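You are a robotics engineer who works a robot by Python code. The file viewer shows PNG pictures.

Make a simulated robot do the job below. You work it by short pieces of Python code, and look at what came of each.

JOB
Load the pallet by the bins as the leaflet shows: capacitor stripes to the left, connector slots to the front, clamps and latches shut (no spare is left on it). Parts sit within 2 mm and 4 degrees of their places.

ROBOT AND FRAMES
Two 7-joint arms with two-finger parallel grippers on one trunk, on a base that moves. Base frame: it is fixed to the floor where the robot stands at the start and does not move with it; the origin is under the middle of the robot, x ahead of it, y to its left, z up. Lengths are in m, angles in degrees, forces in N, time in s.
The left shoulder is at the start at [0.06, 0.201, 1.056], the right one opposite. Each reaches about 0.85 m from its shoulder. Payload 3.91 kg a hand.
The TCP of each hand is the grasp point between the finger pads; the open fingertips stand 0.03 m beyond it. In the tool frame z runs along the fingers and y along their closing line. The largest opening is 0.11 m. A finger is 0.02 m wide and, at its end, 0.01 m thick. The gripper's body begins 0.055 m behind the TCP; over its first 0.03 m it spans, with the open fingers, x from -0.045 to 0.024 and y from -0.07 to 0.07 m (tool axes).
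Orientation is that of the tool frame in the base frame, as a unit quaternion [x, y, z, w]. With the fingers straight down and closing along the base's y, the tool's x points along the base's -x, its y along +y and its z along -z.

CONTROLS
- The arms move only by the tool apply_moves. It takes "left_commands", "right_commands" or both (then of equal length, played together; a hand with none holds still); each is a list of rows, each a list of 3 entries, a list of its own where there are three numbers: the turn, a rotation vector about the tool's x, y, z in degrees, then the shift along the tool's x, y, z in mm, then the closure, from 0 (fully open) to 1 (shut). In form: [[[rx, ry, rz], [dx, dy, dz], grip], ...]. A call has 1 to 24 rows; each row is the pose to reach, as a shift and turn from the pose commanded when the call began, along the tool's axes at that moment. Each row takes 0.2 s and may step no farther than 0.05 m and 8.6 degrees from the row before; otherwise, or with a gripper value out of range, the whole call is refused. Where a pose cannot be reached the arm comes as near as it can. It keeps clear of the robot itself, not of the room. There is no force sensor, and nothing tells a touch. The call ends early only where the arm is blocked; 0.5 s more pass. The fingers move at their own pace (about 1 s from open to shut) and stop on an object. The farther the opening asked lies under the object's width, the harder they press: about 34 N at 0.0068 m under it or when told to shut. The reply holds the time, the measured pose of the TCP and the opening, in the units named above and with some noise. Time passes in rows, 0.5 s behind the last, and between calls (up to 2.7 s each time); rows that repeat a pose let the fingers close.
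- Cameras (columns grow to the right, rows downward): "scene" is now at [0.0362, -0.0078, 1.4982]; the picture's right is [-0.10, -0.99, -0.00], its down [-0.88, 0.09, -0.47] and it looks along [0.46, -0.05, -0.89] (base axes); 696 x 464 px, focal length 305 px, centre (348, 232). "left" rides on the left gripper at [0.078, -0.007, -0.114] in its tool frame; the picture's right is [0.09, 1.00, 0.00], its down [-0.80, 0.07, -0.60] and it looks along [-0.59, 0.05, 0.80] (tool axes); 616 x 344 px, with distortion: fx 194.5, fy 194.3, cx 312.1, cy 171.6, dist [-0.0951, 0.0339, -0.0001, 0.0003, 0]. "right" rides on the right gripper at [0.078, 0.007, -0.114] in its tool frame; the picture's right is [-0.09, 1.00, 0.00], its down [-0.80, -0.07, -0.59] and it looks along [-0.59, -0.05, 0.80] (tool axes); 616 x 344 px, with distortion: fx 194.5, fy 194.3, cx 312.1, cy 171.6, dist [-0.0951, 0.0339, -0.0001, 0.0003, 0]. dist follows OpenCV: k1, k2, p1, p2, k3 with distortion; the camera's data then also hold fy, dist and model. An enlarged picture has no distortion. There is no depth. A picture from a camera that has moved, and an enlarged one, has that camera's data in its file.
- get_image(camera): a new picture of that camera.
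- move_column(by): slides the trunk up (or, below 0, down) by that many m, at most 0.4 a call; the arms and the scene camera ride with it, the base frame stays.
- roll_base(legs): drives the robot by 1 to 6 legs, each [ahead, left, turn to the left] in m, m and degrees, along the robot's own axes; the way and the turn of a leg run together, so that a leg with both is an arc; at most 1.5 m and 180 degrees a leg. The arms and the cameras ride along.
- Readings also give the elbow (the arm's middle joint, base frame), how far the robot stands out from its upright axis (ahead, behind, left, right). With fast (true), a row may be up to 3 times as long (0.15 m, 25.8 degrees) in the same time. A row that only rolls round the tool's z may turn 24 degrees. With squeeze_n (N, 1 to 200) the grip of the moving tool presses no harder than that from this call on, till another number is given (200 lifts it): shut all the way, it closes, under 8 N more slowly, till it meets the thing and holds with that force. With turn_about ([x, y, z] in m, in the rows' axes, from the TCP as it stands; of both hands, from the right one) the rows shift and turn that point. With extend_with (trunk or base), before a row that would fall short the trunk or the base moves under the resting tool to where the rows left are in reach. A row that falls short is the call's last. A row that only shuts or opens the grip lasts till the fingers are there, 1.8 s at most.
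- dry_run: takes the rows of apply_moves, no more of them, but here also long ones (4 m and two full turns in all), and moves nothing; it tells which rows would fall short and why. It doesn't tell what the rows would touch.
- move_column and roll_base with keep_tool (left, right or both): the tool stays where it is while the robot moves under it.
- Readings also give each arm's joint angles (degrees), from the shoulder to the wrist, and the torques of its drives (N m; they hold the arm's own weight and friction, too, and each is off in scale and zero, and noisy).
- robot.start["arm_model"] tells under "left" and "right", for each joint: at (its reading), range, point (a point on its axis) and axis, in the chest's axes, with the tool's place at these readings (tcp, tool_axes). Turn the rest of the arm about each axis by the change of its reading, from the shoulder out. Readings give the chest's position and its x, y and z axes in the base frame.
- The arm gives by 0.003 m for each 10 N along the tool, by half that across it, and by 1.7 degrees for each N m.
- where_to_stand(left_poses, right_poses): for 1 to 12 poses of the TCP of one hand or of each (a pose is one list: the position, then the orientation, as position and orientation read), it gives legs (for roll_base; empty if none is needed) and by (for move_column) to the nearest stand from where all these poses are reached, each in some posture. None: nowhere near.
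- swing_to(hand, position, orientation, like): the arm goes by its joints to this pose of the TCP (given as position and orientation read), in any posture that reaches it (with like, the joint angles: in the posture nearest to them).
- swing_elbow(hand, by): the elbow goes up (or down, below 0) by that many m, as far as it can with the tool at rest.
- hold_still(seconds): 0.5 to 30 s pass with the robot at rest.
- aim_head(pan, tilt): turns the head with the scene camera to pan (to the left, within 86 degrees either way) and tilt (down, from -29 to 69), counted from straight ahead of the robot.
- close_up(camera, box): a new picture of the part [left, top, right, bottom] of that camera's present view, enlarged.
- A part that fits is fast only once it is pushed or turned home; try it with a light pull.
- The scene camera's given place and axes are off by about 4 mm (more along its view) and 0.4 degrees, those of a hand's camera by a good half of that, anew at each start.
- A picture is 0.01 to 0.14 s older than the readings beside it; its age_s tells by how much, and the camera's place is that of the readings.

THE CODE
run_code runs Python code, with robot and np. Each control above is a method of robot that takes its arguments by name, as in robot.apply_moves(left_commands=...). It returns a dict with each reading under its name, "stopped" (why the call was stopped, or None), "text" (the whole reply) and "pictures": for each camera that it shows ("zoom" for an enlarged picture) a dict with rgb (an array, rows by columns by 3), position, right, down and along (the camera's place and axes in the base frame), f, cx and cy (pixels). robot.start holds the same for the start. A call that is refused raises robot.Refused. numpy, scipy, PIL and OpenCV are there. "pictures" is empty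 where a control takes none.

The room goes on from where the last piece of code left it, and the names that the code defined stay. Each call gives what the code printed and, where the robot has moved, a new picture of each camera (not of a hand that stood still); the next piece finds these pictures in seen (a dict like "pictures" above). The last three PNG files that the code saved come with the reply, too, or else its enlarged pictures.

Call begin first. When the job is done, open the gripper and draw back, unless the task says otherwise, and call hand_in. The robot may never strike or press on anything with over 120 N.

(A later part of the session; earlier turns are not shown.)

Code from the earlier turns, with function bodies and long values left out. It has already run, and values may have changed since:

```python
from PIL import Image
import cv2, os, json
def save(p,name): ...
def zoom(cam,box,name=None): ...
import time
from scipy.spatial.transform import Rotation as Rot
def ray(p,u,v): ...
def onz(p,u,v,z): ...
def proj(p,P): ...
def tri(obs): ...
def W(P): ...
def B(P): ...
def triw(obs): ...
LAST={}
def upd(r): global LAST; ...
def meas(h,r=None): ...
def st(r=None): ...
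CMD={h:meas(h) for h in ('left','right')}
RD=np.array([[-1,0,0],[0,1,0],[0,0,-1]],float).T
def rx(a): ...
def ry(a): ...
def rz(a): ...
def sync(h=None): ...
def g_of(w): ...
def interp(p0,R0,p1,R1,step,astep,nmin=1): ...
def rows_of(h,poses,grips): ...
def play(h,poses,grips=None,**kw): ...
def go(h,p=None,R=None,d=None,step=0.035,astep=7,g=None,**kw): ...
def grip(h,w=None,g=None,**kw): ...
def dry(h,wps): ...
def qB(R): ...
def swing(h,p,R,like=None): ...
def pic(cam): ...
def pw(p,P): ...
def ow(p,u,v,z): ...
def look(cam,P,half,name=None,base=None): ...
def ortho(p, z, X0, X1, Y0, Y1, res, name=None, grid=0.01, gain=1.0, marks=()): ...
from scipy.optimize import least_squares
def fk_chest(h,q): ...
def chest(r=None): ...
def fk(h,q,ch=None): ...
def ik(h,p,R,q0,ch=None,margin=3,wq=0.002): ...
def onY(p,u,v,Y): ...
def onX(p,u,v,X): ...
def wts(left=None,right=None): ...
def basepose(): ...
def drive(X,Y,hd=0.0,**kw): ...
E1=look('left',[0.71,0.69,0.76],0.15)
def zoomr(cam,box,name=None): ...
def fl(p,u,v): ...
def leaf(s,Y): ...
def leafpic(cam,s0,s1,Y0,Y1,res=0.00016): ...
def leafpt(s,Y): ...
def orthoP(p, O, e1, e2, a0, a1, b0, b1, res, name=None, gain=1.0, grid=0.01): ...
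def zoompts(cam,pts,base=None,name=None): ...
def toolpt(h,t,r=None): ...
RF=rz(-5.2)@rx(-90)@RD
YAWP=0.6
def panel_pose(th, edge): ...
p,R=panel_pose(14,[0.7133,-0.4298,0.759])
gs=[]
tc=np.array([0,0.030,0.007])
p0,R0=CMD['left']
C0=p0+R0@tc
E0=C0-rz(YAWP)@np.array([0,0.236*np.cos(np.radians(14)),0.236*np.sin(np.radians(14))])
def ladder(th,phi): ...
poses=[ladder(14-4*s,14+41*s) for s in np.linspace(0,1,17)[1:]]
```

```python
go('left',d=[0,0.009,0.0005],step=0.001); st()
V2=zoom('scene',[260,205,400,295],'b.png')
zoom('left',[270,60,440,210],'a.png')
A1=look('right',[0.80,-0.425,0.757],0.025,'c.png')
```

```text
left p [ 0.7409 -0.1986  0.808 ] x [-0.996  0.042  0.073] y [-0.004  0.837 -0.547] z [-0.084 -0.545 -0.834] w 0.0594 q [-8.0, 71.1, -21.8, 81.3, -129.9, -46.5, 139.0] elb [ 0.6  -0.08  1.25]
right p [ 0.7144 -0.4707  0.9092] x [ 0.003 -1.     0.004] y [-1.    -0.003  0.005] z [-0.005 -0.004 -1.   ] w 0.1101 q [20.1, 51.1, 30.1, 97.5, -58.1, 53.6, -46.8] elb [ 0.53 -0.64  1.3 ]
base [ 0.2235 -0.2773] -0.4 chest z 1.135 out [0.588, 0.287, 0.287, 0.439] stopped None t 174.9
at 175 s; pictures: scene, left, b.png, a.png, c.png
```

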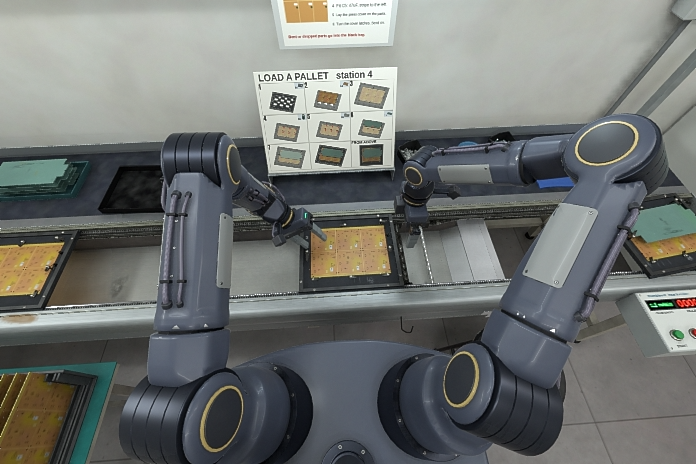

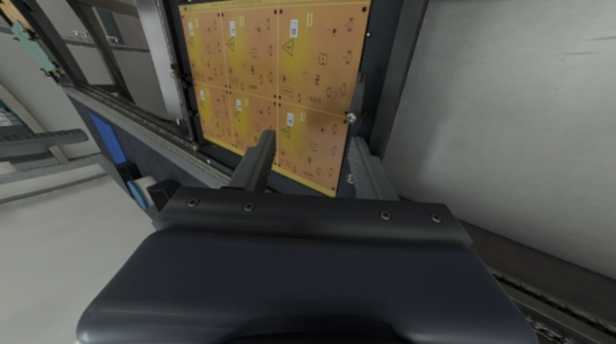

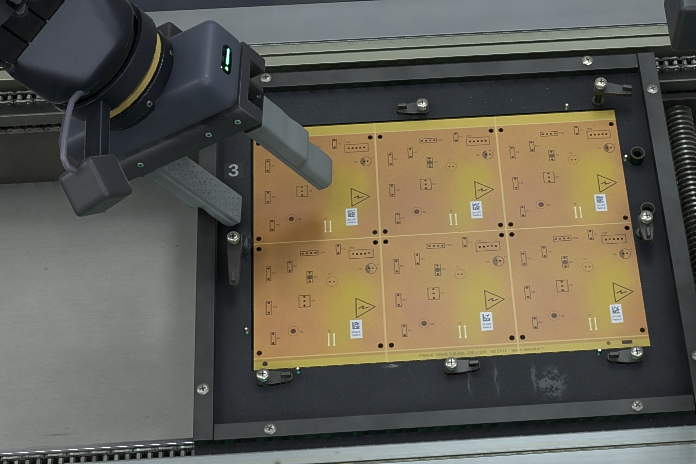

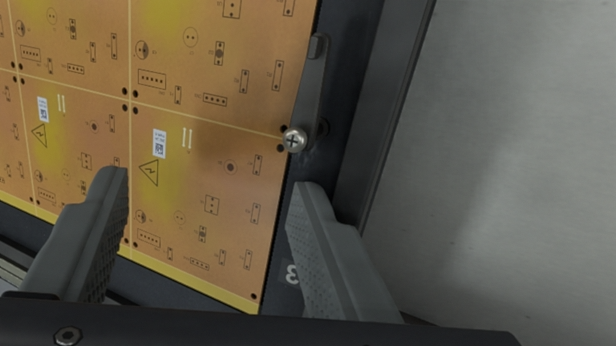

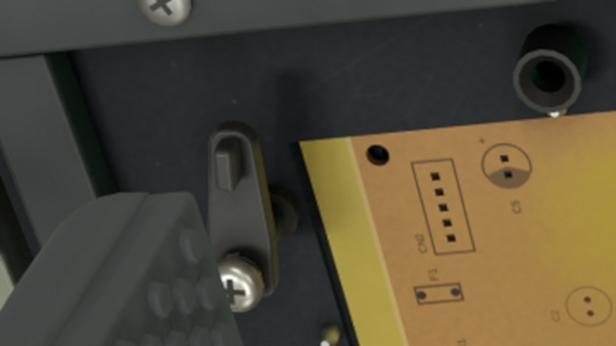

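```python
go('left',d=[0,0.01,0.04],step=0.01)
go('left',[0.70,-0.05,1.02]); grip('left',0.11)
go('right',[0.66,-0.62,1.02],RD)
q,e1,e2=ik('left',np.array([0.66,-0.10,1.02]),RD,[-20,35,0,90,-20,60,30]); print(q,e1,e2)
swing('left',[0.66,-0.10,1.02],RD,like=q); st()
go('left',[0.70,-0.25,0.90],RD)
tiles=[]
for X,Y in [(0.80,-0.195),(0.632,-0.197)]:
    go('left',[X+0.03,Y-0.0,0.87],RD)
    z=look('left',[X,Y,0.756],0.02); tiles.append(ortho(z,0.756,X-0.02,X+0.02,Y-0.025,Y+0.025,0.0001,'t.png',gain=1.4)); tiles[-1]=np.array(Image.open('t.png'))
for X,Y in [(0.632,-0.432),(0.79,-0.431)]:
    go('left',[X+0.03,Y+0.02,0.87],RD)
    z=look('left',[X,Y,0.756],0.02); tiles.append(ortho(z,0.756,X-0.02,X+0.02,Y-0.025,Y+0.025,0.0001,'t.png',gain=1.4)); tiles[-1]=np.array(Image.open('t.png'))
save(np.vstack([np.hstack([tiles[0],tiles[3]]),np.hstack([tiles[1],tiles[2]])]),'a.png'); os.remove('t.png'); st()
```

```text
[-11.1053  27.7129  -4.6126 107.6884 -23.6454  49.6492  23.6546] 2.423363477850965e-06 0.00102315725532067
left p [ 0.6606 -0.1008  1.0205] x [-1.     0.001  0.002] y [0.001 1.    0.002] z [-0.002  0.002 -1.   ] w 0.1101 q [-11.0, 27.2, -4.3, 107.8, -23.8, 50.3, 23.7] elb [ 0.44 -0.    1.43]
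right p [ 0.6603 -0.6197  1.0222] x [-1.     0.002  0.   ] y [0.002 1.    0.   ] z [ 0.  0. -1.] w 0.1101 q [29.8, 23.7, 19.9, 101.9, -33.8, 56.0, 7.2] elb [ 0.4  -0.65  1.4 ]
base [ 0.2235 -0.2773] -0.4 chest z 1.1347 out [0.488, 0.287, 0.34, 0.44] stopped None t 185.7
left p [ 0.8207 -0.4091  0.87  ] x [-1.    -0.001  0.004] y [-0.001  1.    -0.003] z [-0.004 -0.003 -1.   ] w 0.1101 q [-28.4, 91.0, -1.4, 29.8, -17.0, 69.7, 36.2] elb [ 0.58 -0.24  1.18]
right p [ 0.6598 -0.6204  1.0221] x [-1.     0.002  0.   ] y [0.002 1.    0.002] z [-0.     0.002 -1.   ] w 0.1101 q [29.8, 23.6, 19.9, 102.3, -33.8, 55.8, 7.3] elb [ 0.4  -0.65  1.4 ]
base [ 0.2235 -0.2773] -0.4 chest z 1.1346 out [0.65, 0.287, 0.294, 0.441] stopped None t 193.7
at 194 s; pictures: scene, right, left, a.png
```

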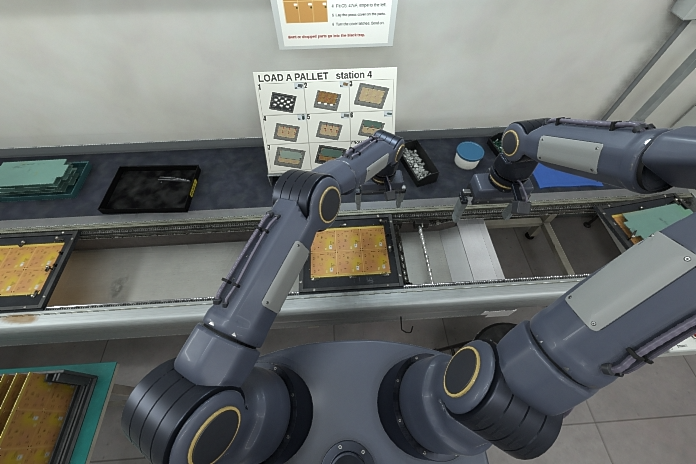

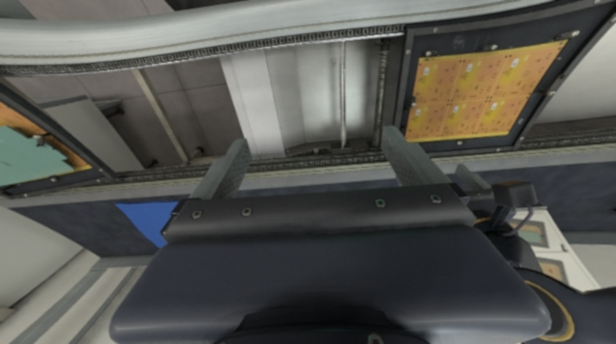

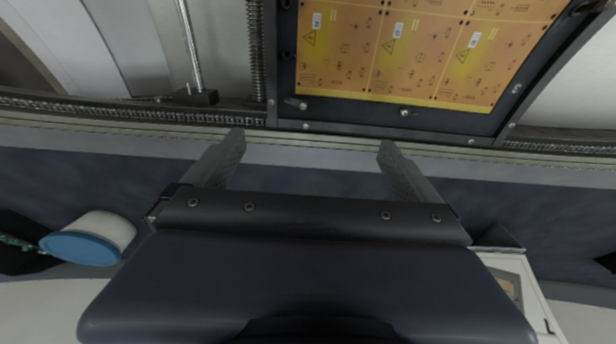

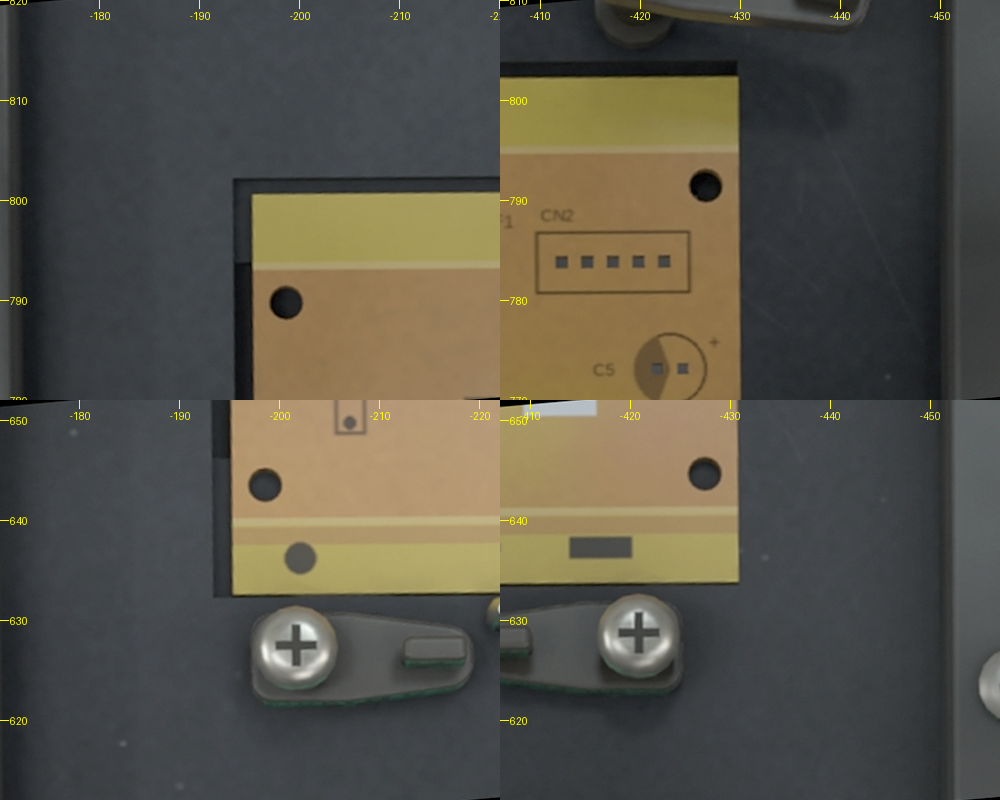

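```python
def lookr(cam,P,half,name=None,base=None):
    p=base or pic(cam); P=np.array(P,float); c=pw(p,P); d=(B(P)-p['position'])@p['along']; s=half*p['f']/d; H,Wd=p['rgb'].shape[:2]
    z=zoom(cam,[max(c[0]-s*1.78,0),max(c[1]-s,0),min(c[0]+s*1.78,Wd),min(c[1]+s,H)])
    if name: Image.fromarray(z['rgb'][::-1,::-1] if cam!='scene' else z['rgb']).save(name)
    return z
go('left',[0.70,-0.39,0.90],ry(-20)@RD)
go('left',[0.665,-0.40,0.835],ry(-35)@RD); st()
lookr('left',[0.635,-0.425,0.756],0.014,'a.png')
go('left',[0.665,-0.22,0.835])
lookr('left',[0.635,-0.205,0.756],0.014,'b.png')
go('left',[0.66,-0.15,0.95],RD)
go('right',[0.70,-0.52,0.92],rz(90)@RD)
go('right',[0.68,-0.44,0.835],rx(35)@rz(90)@RD); st()
lookr('right',[0.655,-0.431,0.756],0.016,'c.png')
```

```text
left p [ 0.6642 -0.3999  0.8366] x [-0.817 -0.001 -0.577] y [ 0.     1.    -0.001] z [ 0.577 -0.001 -0.817] w 0.1101 q [-76.3, 88.0, -38.6, 97.1, -23.2, 2.5, 89.6] elb [ 0.36 -0.38  1.26]
right p [ 0.6598 -0.6209  1.0226] x [-1.     0.002  0.   ] y [0.002 1.    0.002] z [-0.     0.002 -1.   ] w 0.1101 q [29.7, 23.8, 19.9, 102.1, -33.9, 55.9, 7.4] elb [ 0.4  -0.65  1.4 ]
base [ 0.2235 -0.2773] -0.4 chest z 1.1345 out [0.483, 0.287, 0.287, 0.442] stopped None t 196.0
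left p [ 0.6599 -0.1486  0.9492] x [-1.    -0.004 -0.003] y [-0.004  1.    -0.004] z [ 0.003 -0.004 -1.   ] w 0.1101 q [-1.9, 39.6, 11.1, 109.3, -40.8, 43.0, 44.5] elb [0.5  0.   1.38]
right p [ 0.6786 -0.4383  0.8376] x [ 0.002 -0.817 -0.577] y [-1.    -0.002 -0.001] z [-0.     0.577 -0.817] w 0.1101 q [46.5, 67.2, 43.0, 99.2, -44.8, 37.2, -74.9] elb [ 0.5  -0.74  1.18]
base [ 0.2235 -0.2773] -0.4 chest z 1.1346 out [0.527, 0.287, 0.353, 0.541] stopped None t 203.9
at 204 s; pictures: scene, right, left, a.png, b.png, c.png
```

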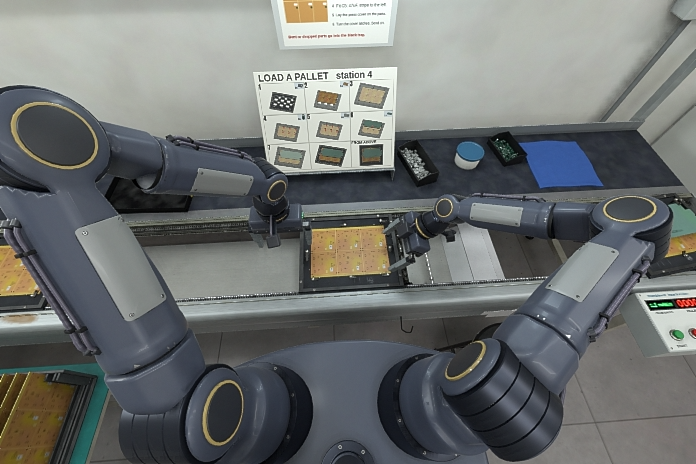

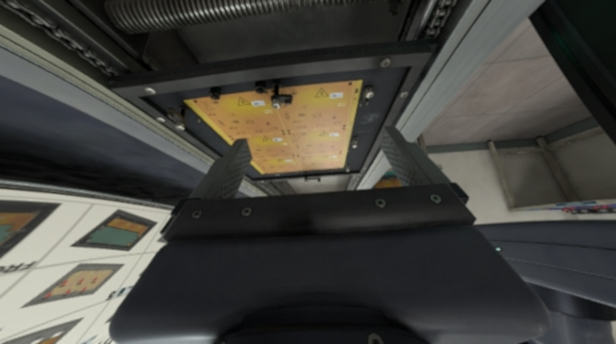

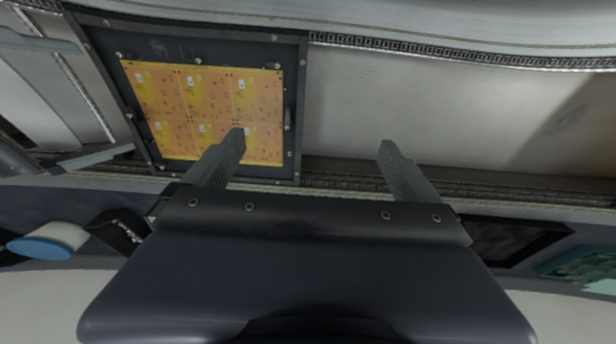

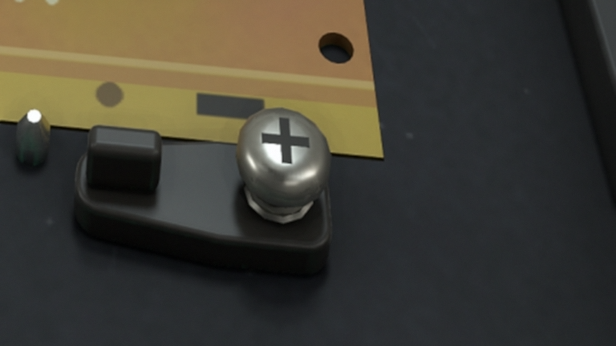

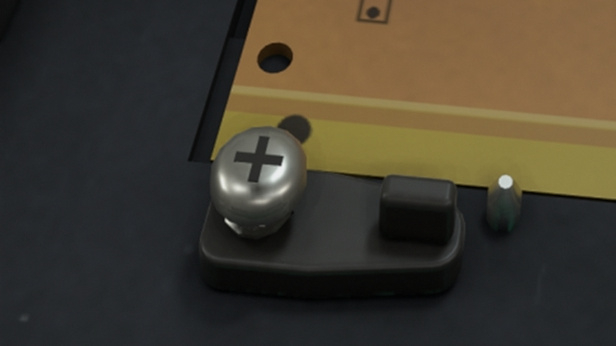

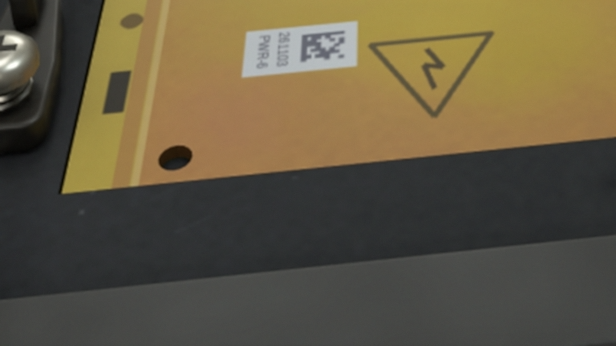

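```python
go('right',[0.68,-0.52,0.93],rz(90)@RD); go('right',[0.62,-0.62,1.02],RD)
CAL={'left':[],'right':[]}
PC0=np.array([0.717,-0.313,0.756])
def calshot(h,yaw,tx,ty,ht,off=(0,0)):
    R=rz(yaw)@rx(tx)@ry(ty)@RD
    # put the panel centre 18 deg off the tool axis, seen from the camera
    d=R@np.array([-np.sin(np.radians(16)),0,np.cos(np.radians(16))])
    cam=PC0+np.array([off[0],off[1],0])-d*ht
    p=cam-R@np.array([0.078,0,-0.114])
    if p[2]<0.845: p[2]=0.845
    t=dry(h,[(p,R)])
    if 'every row' not in t: print('skip',h,yaw,tx,ty,t[:80]); return
    go(h,p,R); upd(robot.hold_still(seconds=0.5))
    z=zoompts(h,[PC0+np.array([off[0]+a,off[1]+b,0]) for a in (-0.06,0.06) for b in (-0.06,0.06)])
    CAL[h].append((z,LAST))
for a in [(0,0,0,0.25),(0,0,-20,0.24),(0,0,20,0.25,(-0.02,0)),(0,20,0,0.25),(0,-20,0,0.25),(-45,0,0,0.25),(-90,0,0,0.25),(-90,0,-15,0.32),(-135,0,0,0.25),(-60,0,0,0.33),(0,0,0,0.35),(45,0,0,0.25),(80,0,0,0.25),(0,0,0,0.22,(0.02,0.03))]:
    calshot('left',*a)
go('left',[0.64,-0.02,1.02],RD)
print(len(CAL['left']))
ortho(CAL['left'][-1][0],0.756,0.68,0.80,-0.34,-0.22,0.00015,'a.png')
```

```text
14
at 244 s; pictures: scene, right, left, a.png
```

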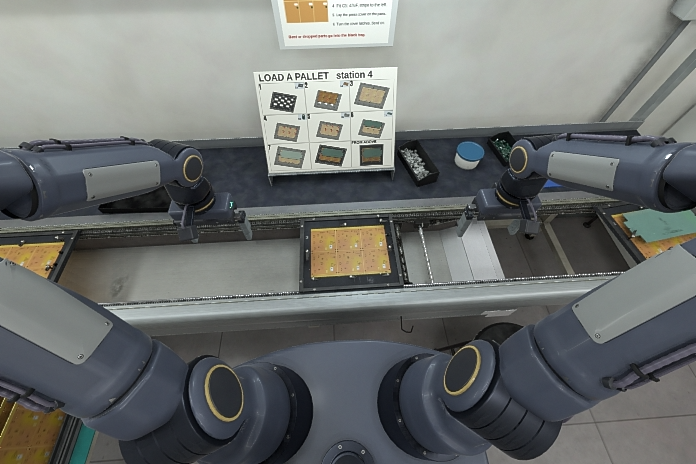

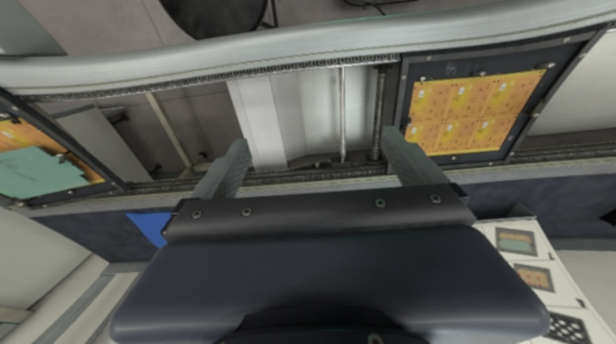

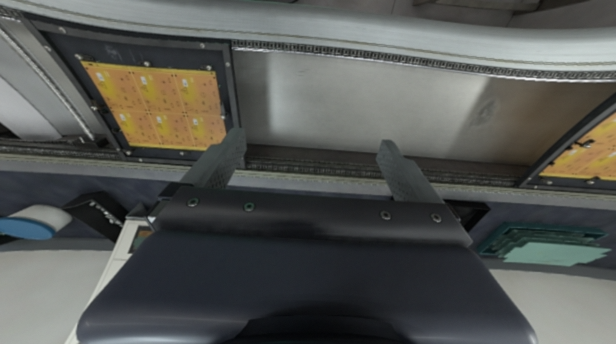

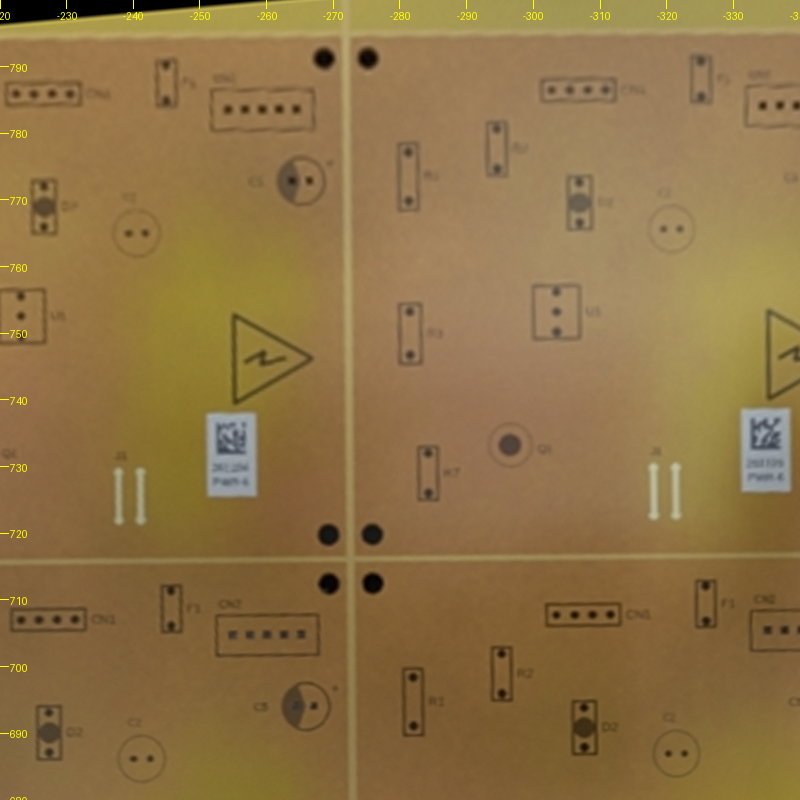

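```python
go('right',[0.68,-0.42,0.98],RD)
for a in [(0,0,0,0.25),(0,0,-20,0.24),(0,0,20,0.25,(-0.02,0)),(0,20,0,0.25),(0,-20,0,0.25),(45,0,0,0.25),(90,0,0,0.25),(90,0,-15,0.32),(135,0,0,0.25),(60,0,0,0.33),(0,0,0,0.35),(-45,0,0,0.25),(-80,0,0,0.25),(0,0,0,0.22,(0.02,-0.03))]:
    calshot('right',*a)
go('right',[0.62,-0.62,1.02],RD)
print(len(CAL['right']))
SC1=zoom('scene',[295,210,405,290])
# board template
go('left',[0.76,-0.31,0.90],RD)
go('left',[0.765,-0.315,0.845],ry(10)@RD); upd(robot.hold_still(seconds=0.5))
TP=zoompts('left',[[x,y,0.758] for x in (0.715,0.80) for y in (-0.27,-0.355)]); CAL['left'].append((TP,LAST))
ortho(TP,0.758,0.71,0.80,-0.358,-0.268,0.0001,'a.png')
```

```text
14
at 284 s; pictures: scene, left, a.png
```

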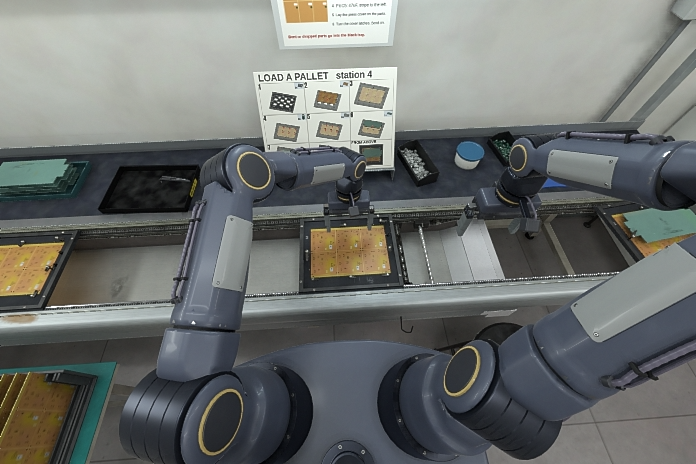

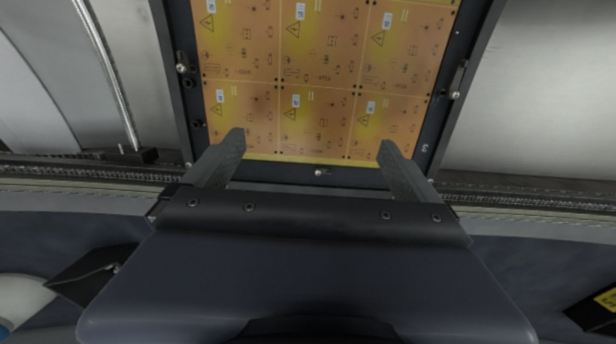

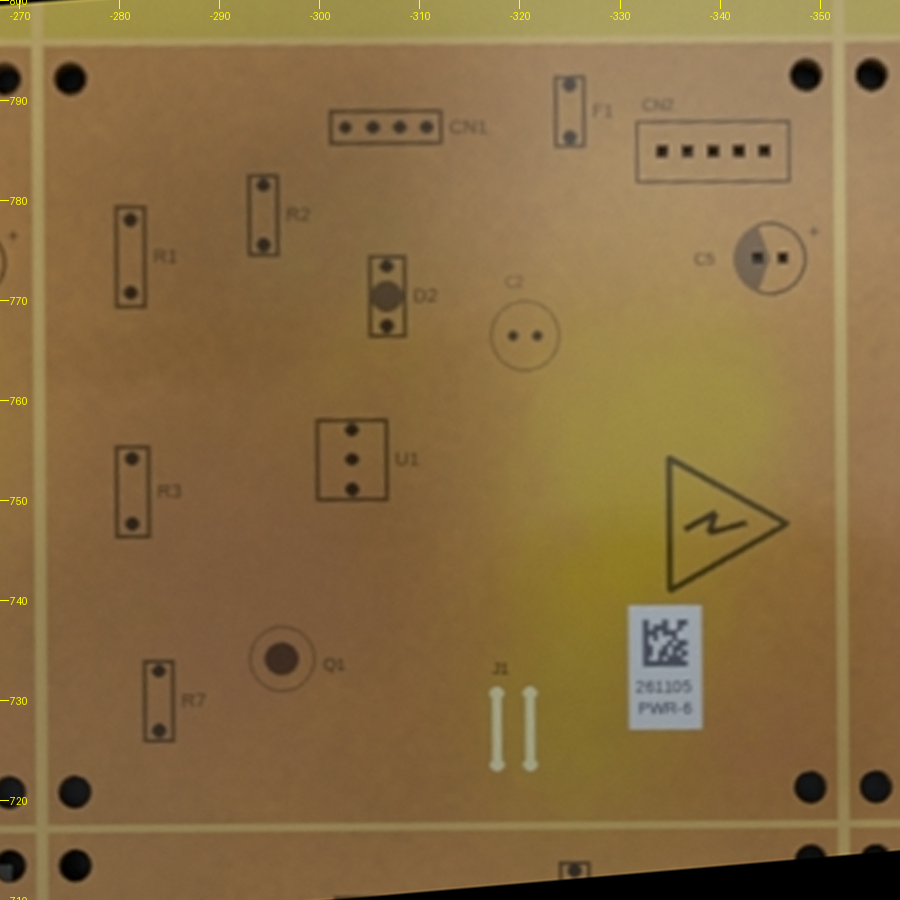

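```python
def hp(im):
    g=im.astype(np.float32)[...,:2].mean(-1); return (cv2.GaussianBlur(g,(0,0),1.2)/(cv2.GaussianBlur(g,(0,0),14)+5)-1).astype(np.float32)
TPL=hp(ortho(TP,0.758,0.71,0.80,-0.358,-0.268,0.0001))
FE={'R1':(130,256),'R2':(263,214),'CN1':(386,127),'F1':(569,111),'D2':(387,296),'C2':(525,335),'U1':(352,459),'R3':(132,491),'R7':(159,701),'Q1':(282,658),'J1':(513,728),'TRI':(712,523)}
FN=list(FE); HP=58
PATCH={k:TPL[v-HP:v+HP+1,u-HP:u+HP+1].copy() for k,(u,v) in FE.items()}
# local coords (a: +X, b: +Y) relative to the CN2 centre of the board
LOC=np.array([[(151-v)*1e-4*0.985,(713-u)*1e-4*0.985] for u,v in FE.values()])
PAN=dict(x=0.7835,y=-0.3385,z=0.757,yaw=0.4,px=0.077,py=0.0785,rx=0.0,ry=0.0)  # origin: CN2 centre of rear middle board
def panR(P): return rz(P['yaw'])@rx(P['rx'])@ry(P['ry'])
def panpt(loc,i,j,P=None):   # i: 0 rear, 1 front ; j: -1 right, 0, +1 left
    P=P or PAN; return np.array([P['x'],P['y'],P['z']])+panR(P)@np.array([loc[0]-i*P['px'],loc[1]+j*P['py'],0])
MOUNT={'left':np.zeros(6),'right':np.zeros(6),'scene':np.zeros(6)}
def corr(p,m):
    q=dict(p); A=np.array([p['right'],p['down'],p['along']],float).T
    U,_,Vt=np.linalg.svd(A); A=U@Vt
    q['position']=np.array(p['position'])+A@m[:3]; A2=A@Rot.from_rotvec(m[3:6]).as_matrix()
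    q['right'],q['down'],q['along']=A2.T; return q
def subpix(res):
    _,mx,_,(u,v)=cv2.minMaxLoc(res)
    if not(0<u<res.shape[1]-1 and 0<v<res.shape[0]-1): return None
    du=(res[v,u-1]-res[v,u+1])/(2*(res[v,u-1]-2*mx+res[v,u+1])); dv=(res[v-1,u]-res[v+1,u])/(2*(res[v-1,u]-2*mx+res[v+1,u]))
    return u+du,v+dv,mx
def match_panel(p,win=45,thr=0.7,sc=0.985,boards=None):
    obs=[]; H,Wd=p['rgb'].shape[:2]; n=HP+win; g=(np.arange(-n-30,n+31))*1e-4*sc
    Rp=panR(PAN)
    for i in (0,1):
        for j in (-1,0,1):
            for k,nm in enumerate(FN):
                c=panpt(LOC[k],i,j); cs=pw(p,[c+np.array([a,b,0])*0.0055 for a in (-1,1) for b in (-1,1)])
                if (cs<2).any() or (cs[:,0]>Wd-3).any() or (cs[:,1]>H-3).any(): continue
                G=c-g[:,None,None]*Rp[:,0]-g[None,:,None]*Rp[:,1]
                uv=pw(p,G.reshape(-1,3)).reshape(len(g),len(g),2).astype(np.float32)
                im=hp(cv2.remap(p['rgb'],uv[...,0],uv[...,1],cv2.INTER_CUBIC,borderMode=cv2.BORDER_REPLICATE))[30:-30,30:-30]
                s=subpix(cv2.matchTemplate(im,PATCH[nm],cv2.TM_CCOEFF_NORMED))
                if s is None or s[2]<thr: continue
                Q=c-(s[1]-win)*1e-4*sc*Rp[:,0]-(s[0]-win)*1e-4*sc*Rp[:,1]
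                obs.append((k,i,j,*pw(p,Q),s[2]))
    return obs
def run_ba(OBS,free_pose=True):
    global LOC
    keys=list(PAN); shots=[(h,z,o) for h in OBS for z,o in OBS[h] if len(o)>=5]
    x0=np.r_[MOUNT['left'],MOUNT['right'],[PAN[k] for k in keys],LOC.ravel(),np.zeros(6*len(shots))]
    L0=LOC.copy()
    def f(x,ret=False):
        M={'left':x[:6],'right':x[6:12]}; P=dict(zip(keys,x[12:20])); L=x[20:20+2*len(FN)].reshape(-1,2); D=x[20+2*len(FN):].reshape(-1,6)
        Rp=panR(P); out=[]
        for (h,z,o),d in zip(shots,D):
            o=np.array(o); k=o[:,0].astype(int)
            X=np.array([P['x'],P['y'],P['z']])+np.c_[L[k,0]-o[:,1]*P['px'],L[k,1]+o[:,2]*P['py'],0*k]@Rp.T
            e=(pw(corr(z,M[h]+d),X)-o[:,3:5])*0.25/z['f']/0.00005
            out.append(e.ravel())
        if ret: return out,D
        return np.r_[np.concatenate(out),(D/np.array([3e-4]*3+[1.5e-3]*3)).ravel(),((L-L0).mean(0)/1e-6),((L-L0)[:,0]@L0[:,1]-(L-L0)[:,1]@L0[:,0])/1e-6,x[:12]/np.array(([4e-3]*3+[8e-3]*3)*2)]
    s=least_squares(f,x0,loss='soft_l1',f_scale=2,x_scale=np.r_[[1e-3]*12,1e-3,1e-3,1e-3,0.1,1e-3,1e-3,0.1,0.1,[1e-3]*(len(x0)-20)],max_nfev=25)
    x=s.x; MOUNT['left']=x[:6];MOUNT['right']=x[6:12]; PAN.update(dict(zip(keys,x[12:20]))); LOC=x[20:20+2*len(FN)].reshape(-1,2)
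    out,D=f(x,True)
    print('rms mm',[round(float(np.sqrt((e**2).mean())*0.05),3) for e in out]); print('pose dev std',D.std(0)); print(MOUNT,PAN)
t0=time.time()
OBS={h:[(z,match_panel(corr(z,MOUNT[h]),win=55)) for z,_ in CAL[h]] for h in CAL}
print([len(o) for h in OBS for z,o in OBS[h]],time.time()-t0)
run_ba(OBS); print(time.time()-t0)
```

```text
[50, 46, 51, 54, 54, 60, 33, 33, 53, 55, 51, 54, 33, 45, 23, 50, 47, 50, 56, 48, 57, 33, 33, 56, 54, 52, 56, 32, 42] 28.20566964149475
rms mm [0.057, 0.064, 0.063, 0.049, 0.039, 0.105, 0.084, 0.045, 0.087, 0.059, 0.026, 0.062, 0.06, 0.047, 0.076, 0.05, 0.064, 0.038, 0.037, 0.067, 0.088, 0.061, 0.067, 0.076, 0.051, 0.055, 0.068, 0.063, 0.068]
pose dev std [0.0008 0.0006 0.0008 0.0002 0.0003 0.0003]
{'left': array([-0.0011, -0.0003,  0.0016, -0.    , -0.0009, -0.002 ]), 'right': array([-0.0014,  0.0012,  0.    , -0.0009, -0.0009,  0.0021]), 'scene': array([0., 0., 0., 0., 0., 0.])} {'x': np.float64(0.783879522983155), 'y': np.float64(-0.34037044935737343), 'z': np.float64(0.7588304945199048), 'yaw': np.float64(0.5513347044427148), 'px': np.float64(0.07728682540027236), 'py': np.float64(0.07866426903354999), 'rx': np.float64(0.03322340878610228), 'ry': np.float64(0.05218860105444864)}
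73.6553795337677
at 284 s; pictures: none, as the robot has not moved
```

```python
def pnp(p,obs,prior=(1e-3,4e-3)):
    o=np.array(obs); X=np.array([panpt(LOC[int(k)],i,j) for k,i,j in o[:,:3]])
    def f(d): return np.r_[((pw(corr(p,d),X)-o[:,3:5])*0.25/p['f']/0.00005).ravel(),d/np.array([prior[0]]*3+[prior[1]]*3)]
    s=least_squares(f,np.zeros(6),loss='soft_l1',f_scale=2,x_scale=1e-3)
    return s.x,np.sqrt((f(s.x)[:-6]**2).mean())*0.05
OBS={h:[(z,match_panel(corr(z,MOUNT[h]),win=25)) for z,_ in CAL[h]] for h in CAL}
for h in OBS:
    for (z,o),(_,r) in zip(OBS[h],CAL[h]):
        p=corr(z,MOUNT[h]); d,e=pnp(p,o); q=corr(p,d)
        oo=np.array(o); X=np.array([panpt(LOC[int(k)],i,j) for k,i,j in oo[:,:3]]); Xo=np.array([ow(p,u,v,PAN['z']) for u,v in oo[:,3:5]])
        print(h,len(o),'rms',round(e,3),'cam shift W mm',(W(q['position']-p['position'])*1000).round(2),'rot',np.degrees(d[3:]).round(2),'ground err',((Xo-X).mean(0)*1000).round(2)[:2])
```

```text
left 50 rms 0.028 cam shift W mm [-0.46  1.74 -0.58] rot [-0.04 -0.15 -0.11] ground err [ 0.38 -0.89]
left 44 rms 0.024 cam shift W mm [-0.45  1.32  0.18] rot [ 0.04 -0.1   0.04] ground err [ 0.54 -0.95]
left 50 rms 0.034 cam shift W mm [ 0.47  0.68 -0.3 ] rot [ 0.15 -0.17 -0.02] ground err [0.07 0.19]
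left 53 rms 0.025 cam shift W mm [-0.47  1.39  0.55] rot [ 0.07 -0.05 -0.09] ground err [ 0.66 -1.14]
left 54 rms 0.037 cam shift W mm [0.27 0.67 0.  ] rot [-0.01 -0.    0.02] ground err [-0.28 -0.7 ]
left 58 rms 0.048 cam shift W mm [ 0.08  0.37 -1.25] rot [-0.15 -0.13 -0.2 ] ground err [0.26 0.56]
left 32 rms 0.044 cam shift W mm [ 0.42 -0.27 -0.53] rot [-0.22 -0.19 -0.19] ground err [0.59 1.17]
left 33 rms 0.022 cam shift W mm [ 0.1   0.93 -1.23] rot [-0.1  -0.17 -0.1 ] ground err [ 1.01 -0.98]
left 53 rms 0.057 cam shift W mm [-0.16 -0.13 -1.02] rot [-0.23 -0.3  -0.12] ground err [ 1.71 -0.21]
left 53 rms 0.033 cam shift W mm [-1.21  1.5   0.2 ] rot [-0.17 -0.18 -0.14] ground err [1.67 0.11]
left 51 rms 0.017 cam shift W mm [-0.36  0.1   0.41] rot [-0.06 -0.05  0.01] ground err [-0.13  0.11]
left 54 rms 0.055 cam shift W mm [-1.45  0.21  0.83] rot [-0.12 -0.08 -0.02] ground err [ 0.68 -0.55]
left 33 rms 0.036 cam shift W mm [-0.44 -0.67  0.24] rot [-0.35 -0.08 -0.04] ground err [-0.12 -0.92]
left 45 rms 0.029 cam shift W mm [ 0.46 -0.15  0.32] rot [ 0.01 -0.11 -0.  ] ground err [-0.54  0.56]
left 21 rms 0.025 cam shift W mm [-0.93 -0.09 -1.36] rot [-0.07 -0.01 -0.11] ground err [0.96 0.26]
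right 49 rms 0.026 cam shift W mm [-0.81 -1.17 -0.21] rot [-0.19  0.    0.07] ground err [0.   1.12]
right 47 rms 0.02 cam shift W mm [-1.19 -0.41 -0.97] rot [-0.15  0.14  0.05] ground err [ 1.09 -0.22]
right 49 rms 0.032 cam shift W mm [1.22 1.18 0.25] rot [-0.01  0.03 -0.01] ground err [-1.28 -1.27]
right 55 rms 0.029 cam shift W mm [-0.96  0.33  1.5 ] rot [-0.07 -0.01 -0.03] ground err [ 0.21 -0.76]
right 48 rms 0.03 cam shift W mm [ 0.1  -0.07 -0.44] rot [-0.14  0.16  0.17] ground err [-0.56 -1.14]
right 55 rms 0.05 cam shift W mm [ 0.35 -0.56 -2.03] rot [-0.29  0.19  0.05] ground err [-0.36 -0.64]
right 32 rms 0.036 cam shift W mm [ 1.53 -1.31 -0.64] rot [-0.39  0.04  0.03] ground err [-1.44 -0.27]
right 33 rms 0.016 cam shift W mm [ 1.16 -1.89 -1.15] rot [-0.36  0.11  0.02] ground err [-0.71  0.21]
right 56 rms 0.045 cam shift W mm [ 2.51 -0.44 -1.01] rot [-0.34  0.05  0.11] ground err [-1.41 -0.28]
right 53 rms 0.03 cam shift W mm [-0.73 -3.37  0.2 ] rot [-0.26  0.03  0.02] ground err [-0.    1.94]
right 50 rms 0.016 cam shift W mm [-1.67 -0.43  0.38] rot [-0.17 -0.01  0.1 ] ground err [0.47 0.34]
right 56 rms 0.049 cam shift W mm [-0.7   0.64 -0.51] rot [-0.28  0.04  0.03] ground err [-0.16  0.13]
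right 32 rms 0.043 cam shift W mm [0.81 0.8  0.11] rot [-0.33  0.02  0.03] ground err [-1.08  0.72]
right 42 rms 0.036 cam shift W mm [ 0.54 -0.59 -0.86] rot [-0.26  0.15  0.05] ground err [-1.41  0.05]
at 284 s; pictures: none, as the robot has not moved
```

```python
from scipy.sparse import lil_matrix
def joint_jac(h,r):
    q=np.array(r[h+'_joint angles'],float); ch=chest(r); p,R,_=fk(h,q,ch); J=[]
    for i in range(7):
        qq=q.copy(); qq[i]+=0.01; p2,R2,_=fk(h,qq,ch); J.append(np.r_[(p2-p)/0.01,Rot.from_matrix(R2@R.T).as_rotvec()/0.01])
    return p,np.array(J).T
def moveW(z,p,tw):
    q=dict(z); Rr=Rot.from_rotvec(B(tw[3:])).as_matrix(); q['position']=B(p+tw[:3])+Rr@(np.array(z['position'])-B(p))
    for k in ('right','down','along'): q[k]=Rr@np.array(z[k])
    return q
def ba2(usej):
    keys=list(PAN); shots=[(h,z,np.array(o),joint_jac(h,r)) for h in OBS for (z,o),(_,r) in zip(OBS[h],CAL[h])]
    nl=2*len(FN); ng=20+nl+2+14
    x0=np.r_[MOUNT['left'],MOUNT['right'],[PAN[k] for k in keys],LOC.ravel(),0,0,np.zeros(14),np.zeros(6*len(shots))]; L0=LOC.copy()
    sc=np.r_[[1e-3]*12,1e-3,1e-3,1e-3,0.1,1e-3,1e-3,0.1,0.1,[1e-3]*nl,1e-3,1e-3,[0.1]*14,[1e-3]*(6*len(shots))]
    def shot(x,n):
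        h,z,o,(p,J)=shots[n]; hi=0 if h=='left' else 1
        P=dict(zip(keys,x[12:20])); L=x[20:20+nl].reshape(-1,2); k=o[:,0].astype(int)
        X=np.array([P['x'],P['y'],P['z']])+np.c_[L[k,0]-o[:,1]*P['px'],L[k,1]+o[:,2]*P['py'],0*k]@panR(P).T
        zz=corr(moveW(z,p,J@x[22+nl+7*hi:29+nl+7*hi]+x[ng+6*n:ng+6*n+6]),x[6*hi:6*hi+6]); zz['f']=z['f']*(1+x[20+nl+hi])
        if 'fy' in zz: zz['fy']=z['fy']*(1+x[20+nl+hi])
        return ((pw(zz,X)-o[:,3:5])*0.25/z['f']/0.00005).ravel()
    def pri(x):
        L=x[20:20+nl].reshape(-1,2); D=x[ng:].reshape(-1,6)
        return np.r_[(D/np.array([5e-4]*3+[1.5e-3]*3)).ravel(),((L-L0).mean(0)/1e-6),((L-L0)[:,0]@L0[:,1]-(L-L0)[:,1]@L0[:,0])/1e-6,x[:12]/np.array(([3e-3]*3+[5e-3]*3)*2),x[20+nl:22+nl]/0.01,x[22+nl:ng]/(0.3 if usej else 1e-4)]
    x=x0.copy()
    for it in range(4):
        Js=[];es=[]
        for n in range(len(shots)):
            e=shot(x,n); J=np.zeros((len(e),len(x)))
            for c in list(range(ng))+list(range(ng+6*n,ng+6*n+6)):
                xx=x.copy(); xx[c]+=sc[c]*1e-3; J[:,c]=(shot(xx,n)-e)/1e-3
            w=1/np.sqrt(np.sqrt(1+(e/2)**2)); Js.append(J*w[:,None]); es.append(e*w)
        e=pri(x); J=np.array([(pri(x+np.eye(len(x))[c]*sc[c]*1e-3)-e)/1e-3 for c in range(len(x))]).T
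        x=x-np.linalg.lstsq(np.vstack(Js+[J]),np.concatenate(es+[e]),rcond=None)[0]*sc
    print('rms',np.round([np.sqrt((shot(x,n)**2).mean())*0.05 for n in range(len(shots))],3)); print('D std',x[ng:].reshape(-1,6).std(0)*1000)
    print('mount',x[:12]*1000,'f',x[20+nl:22+nl],'joff',x[22+nl:ng]); print(dict(zip(keys,x[12:20].round(5))))
    return x,keys,nl
xa,keys,nl=ba2(False); xb,_,_=ba2(True)
```

```text
rms [0.02  0.028 0.031 0.027 0.044 0.021 0.025 0.014 0.033 0.016 0.013 0.027 0.021 0.024 0.02  0.017 0.028 0.03  0.03  0.035 0.027 0.019 0.018 0.022
 0.016 0.011 0.023 0.025 0.021]
D std [0.7656 0.7278 0.6692 1.1061 0.9836 1.1233]
mount [-0.4868 -1.1219  2.3123 -1.8659 -4.1112 -2.2815 -1.7637 -0.2064  0.4643 -5.1821 -0.9044  3.7536] f [0.0046 0.0045] joff [-0.  0.  0.  0.  0.  0. -0.  0. -0. -0. -0. -0. -0.  0.]
{'x': np.float64(0.78347), 'y': np.float64(-0.34072), 'z': np.float64(0.7598), 'yaw': np.float64(0.46708), 'px': np.float64(0.07654), 'py': np.float64(0.07788), 'rx': np.float64(-0.00704), 'ry': np.float64(-0.03068)}
rms [0.02  0.028 0.031 0.027 0.044 0.021 0.025 0.014 0.033 0.016 0.013 0.027 0.022 0.024 0.02  0.017 0.028 0.03  0.03  0.035 0.027 0.019 0.018 0.022
 0.016 0.011 0.023 0.025 0.021]
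D std [0.5366 0.6663 0.6669 1.0613 0.9323 1.2359]
mount [-0.5166 -0.9488  2.6744 -1.9842 -3.4375 -2.9644 -1.7489 -0.6629  0.4764 -5.1718  0.1821  2.744 ] f [0.0046 0.0045] joff [-0.229   0.039  -0.0449  0.0917  0.0828 -0.0408  0.0063  0.1823 -0.1446 -0.0337  0.1843 -0.0251 -0.0908  0.1115]
{'x': np.float64(0.78245), 'y': np.float64(-0.34245), 'z': np.float64(0.75977), 'yaw': np.float64(0.31974), 'px': np.float64(0.07645), 'py': np.float64(0.07779), 'rx': np.float64(0.00528), 'ry': np.float64(-0.00266)}
at 284 s; pictures: none, as the robot has not moved
```

```python
import inspect
def ba3():
    keys=list(PAN); shots=[(h,z,np.array(o),joint_jac(h,r)) for h in OBS for (z,o),(_,r) in zip(OBS[h],CAL[h])]
    nl=2*len(FN); ng=20+nl+4
    x0=np.r_[MOUNT['left'],MOUNT['right'],[PAN[k] for k in keys],LOC.ravel(),0,0,0,0,np.zeros(6*len(shots))]; L0=LOC.copy()
    sc=np.r_[[1e-3]*12,1e-3,1e-3,1e-3,0.1,1e-3,1e-3,0.1,0.1,[1e-3]*nl,[1e-3]*4,[1e-3]*(6*len(shots))]
    def shot(x,n):
        h,z,o,(p,J)=shots[n]; hi=0 if h=='left' else 1
        P=dict(zip(keys,x[12:20])); L=x[20:20+nl].reshape(-1,2); k=o[:,0].astype(int)
        X=np.array([P['x'],P['y'],P['z']])+np.c_[L[k,0]-o[:,1]*P['px'],L[k,1]+o[:,2]*P['py'],0*k]@panR(P).T
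        zz=corr(moveW(z,p,x[ng+6*n:ng+6*n+6]),x[6*hi:6*hi+6]); zz['f']=z['f']*(1+x[20+nl+hi]); zz['fy']=z.get('fy',z['f'])*(1+x[22+nl+hi])
        return ((pw(zz,X)-o[:,3:5])*0.25/z['f']/0.00005).ravel()
    def pri(x):
        L=x[20:20+nl].reshape(-1,2); D=x[ng:].reshape(-1,6)
        return np.r_[(D/np.array([7e-4]*3+[1.2e-3]*3)).ravel(),((L-L0).mean(0)/1e-6),((L-L0)[:,0]@L0[:,1]-(L-L0)[:,1]@L0[:,0])/1e-6,x[:12]/np.array(([3e-3]*3+[5e-3]*3)*2),x[20+nl:ng]/0.01,(x[17]-0.0783)/5e-5,x[18:20]/0.02]
    x=x0.copy()
    for it in range(4):
        Js=[];es=[]
        for n in range(len(shots)):
            e=shot(x,n); J=np.zeros((len(e),len(x)))
            for c in list(range(ng))+list(range(ng+6*n,ng+6*n+6)):
                xx=x.copy(); xx[c]+=sc[c]*1e-3; J[:,c]=(shot(xx,n)-e)/1e-3
            w=1/np.sqrt(np.sqrt(1+(e/2)**2)); Js.append(J*w[:,None]); es.append(e*w)
        e=pri(x); J=np.array([(pri(x+np.eye(len(x))[c]*sc[c]*1e-3)-e)/1e-3 for c in range(len(x))]).T
        x=x-np.linalg.lstsq(np.vstack(Js+[J]),np.concatenate(es+[e]),rcond=None)[0]*sc
    print('rms',np.round([np.sqrt((shot(x,n)**2).mean())*0.05 for n in range(len(shots))],3)); print('D std',x[ng:].reshape(-1,6).std(0)*1000)
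    print('mount',x[:12]*1000,'f',x[20+nl:ng]); print(dict(zip(keys,x[12:20].round(5).tolist())))
    return x
xc=ba3()
print({k:v for k,v in CAL['left'][0][0].items() if k!='rgb'})
```

```text
rms [0.018 0.02  0.018 0.017 0.018 0.023 0.021 0.014 0.026 0.014 0.013 0.02  0.023 0.022 0.019 0.017 0.017 0.018 0.018 0.018 0.022 0.02  0.015 0.025
 0.014 0.011 0.022 0.022 0.022]
D std [0.7542 0.7125 0.6639 0.8069 0.5209 0.8802]
mount [-0.4709  0.1688  2.0203  0.4861 -4.1534 -2.2213 -1.8007  1.0697  0.0982 -2.9988 -0.8817  3.9245] f [ 0.0012  0.0013 -0.001  -0.0009]
{'x': 0.78372, 'y': -0.34068, 'z': 0.75984, 'yaw': 0.46127, 'px': 0.07697, 'py': 0.07829, 'rx': -0.00341, 'ry': -0.00514}
{'position': array([ 0.4674, -0.551 ,  0.9976]), 'right': array([ 0.3111,  0.9503, -0.0035]), 'down': array([ 0.763 , -0.2476,  0.5971]), 'along': array([ 0.5666, -0.1885, -0.8022]), 'f': 589.4, 'cx': 289.3, 'cy': 423.5, 'age_s': 0.025}
at 284 s; pictures: none, as the robot has not moved
```

```python
MOUNT['left']=xc[:6].copy(); MOUNT['right']=xc[6:12].copy(); PAN.update(dict(zip(keys,xc[12:20].tolist()))); PAN['rx']=PAN['ry']=0.0; LOC=xc[20:20+nl].reshape(-1,2)
ZP_=PAN['z']
def fix(cam,p,z=True):
    q=corr(p,MOUNT[cam]); q['cam']=cam
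    if z and cam!='scene': q['fy']=p['f']*0.999; q['f']=p['f']*1.0012
    return q
def zoom(cam,box,name=None):
    p=fix(cam,robot.close_up(camera=cam,box=[float(b) for b in box])['pictures']['zoom'])
    if name: save(p,name)
    return p
def pic(cam): return fix(cam,robot.get_image(camera=cam)['pictures'][cam],False)
def reg(p,win=25,verbose=False,prior=(1e-3,1.5e-3)):
    o=match_panel(p,win=win)
    if len(o)<2: print('reg: too few marks',len(o)); return p
    d,e=pnp(p,o,prior); q=corr(p,d)
    if verbose: print('reg',len(o),round(e,3),(W(q['position']-p['position'])*1000).round(2),np.degrees(d[3:]).round(2))
    return q
o=match_panel(SC1,win=70,thr=0.6); print(len(o)); d,e=pnp(SC1,o,(4e-3,7e-3)); print(d,e); MOUNT['scene']=d
# template -> hole positions
TPr=reg(fix('left',TP),verbose=True)
def t2loc(u,v):
    P=np.array([0.80-v*1e-4,-0.268-u*1e-4,0.758]); uv=pw(TP,P); Q=ow(TPr,*uv,ZP_); return (panR(PAN).T@(Q-panpt([0,0],0,0)))[:2]
print([ (t2loc(*a)*1000).round(2) for a in [(661.5,151),(713,151),(764,150.5),(757.5,257.5),(782.5,257.5)]])
# example pallet
E1c=fix('left',E1)
ortho(E1c,0.765,0.60,0.83,0.55,0.84,0.0003,'a.png',grid=0.02,gain=1.4)
```

```text
72
[-0.0003 -0.0004 -0.0049  0.0048 -0.0003 -0.0034] 0.006477445870119617
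reg 21 0.018 [-0.89 -0.68 -0.92] [ 0.02  0.1  -0.04]
[array([-0.31,  5.13]), array([-0.34,  0.1 ]), array([-0.31, -4.89]), array([-10.79,  -4.19]), array([-10.81,  -6.63])]
at 284 s; pictures: a.png
```

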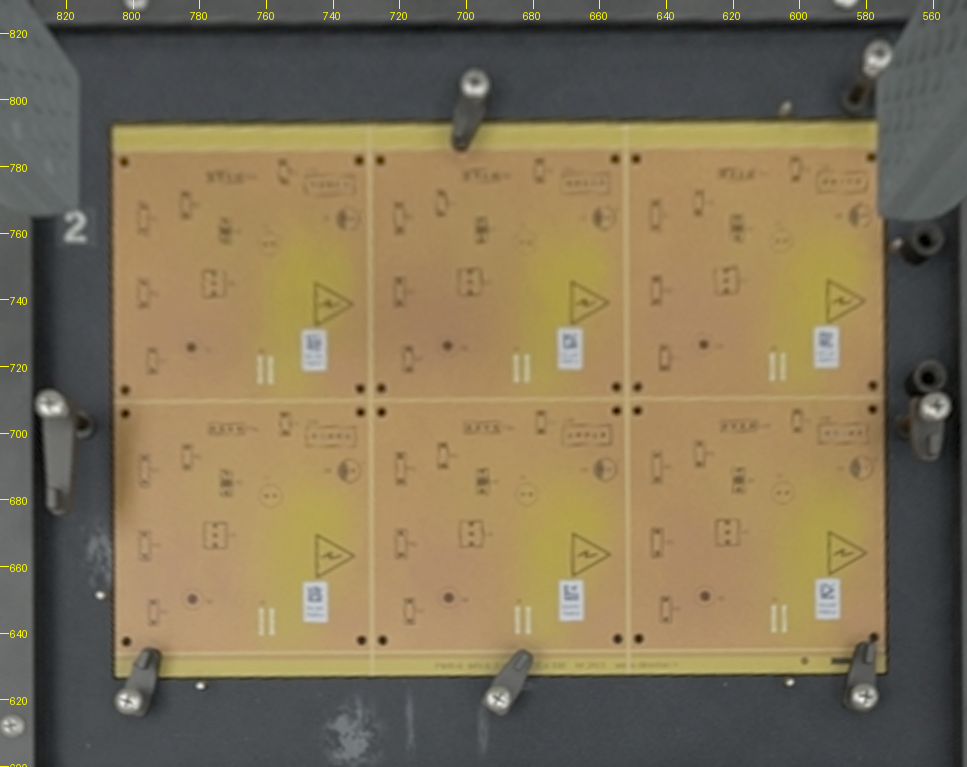

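```python
HOLE_CN=np.array([-0.00032,0.00012]); HOLE_C5=np.array([-0.0108,-0.00541])
CLP={'FL':(0.626,-0.201),'FM':(0.6265,-0.314),'FR':(0.627,-0.423),'RM':(0.809,-0.306)}
def tile(p,P,z,hx,hy,res,**kw):
    ortho(p,z,P[0]-hx,P[0]+hx,P[1]-hy,P[1]+hy,res,'/tmp/t.png',**kw); return np.array(Image.open('/tmp/t.png'))
CV={}; tl=[]
for k,P in CLP.items():
    row=[]
    for n,(dx,R) in enumerate([(0.065,RD),(0.005,ry(-10)@RD)]):
        if k=='RM' and n==0: dx=0.02; R=RD
        if k=='RM' and n==1: dx=-0.04; R=ry(-15)@RD
        go('left',[P[0]+dx,P[1],0.85],R)
        s=1 if k!='RM' else -1
        z=reg(zoompts('left',[[P[0]+a,P[1]+b,0.76] for a in (-0.012*s,0.045*s) for b in (-0.04,0.04)]),verbose=True); CV[k,n]=z
        row.append(tile(z,P,0.767,0.012,0.024,0.0001,gain=1.4,grid=0.005))
    tl.append(np.hstack(row))
save(np.vstack(tl),'a.png')
```

```text
reg 3 0.011 [-0.46  0.63 -0.04] [0.01 0.   0.03]
reg 3 0.013 [-1.1  -0.04  0.47] [ 0.02 -0.01  0.02]
reg 5 0.018 [-0.55  0.34  0.1 ] [0.01 0.01 0.01]
reg 4 0.019 [-1.57 -0.46 -0.04] [ 0.04 -0.04  0.03]
reg 3 0.007 [-0.63  1.26 -0.31] [0.02 0.02 0.02]
reg 2 0.005 [ 0.26 -0.65 -0.38] [ 0.   -0.02 -0.01]
reg 5 0.025 [-1.26  0.97 -0.17] [ 0.02  0.07 -0.11]
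reg 5 0.02 [-1.11  0.09 -0.44] [ 0.02 -0.01 -0.01]
at 296 s; pictures: scene, left, t.png, a.png
```

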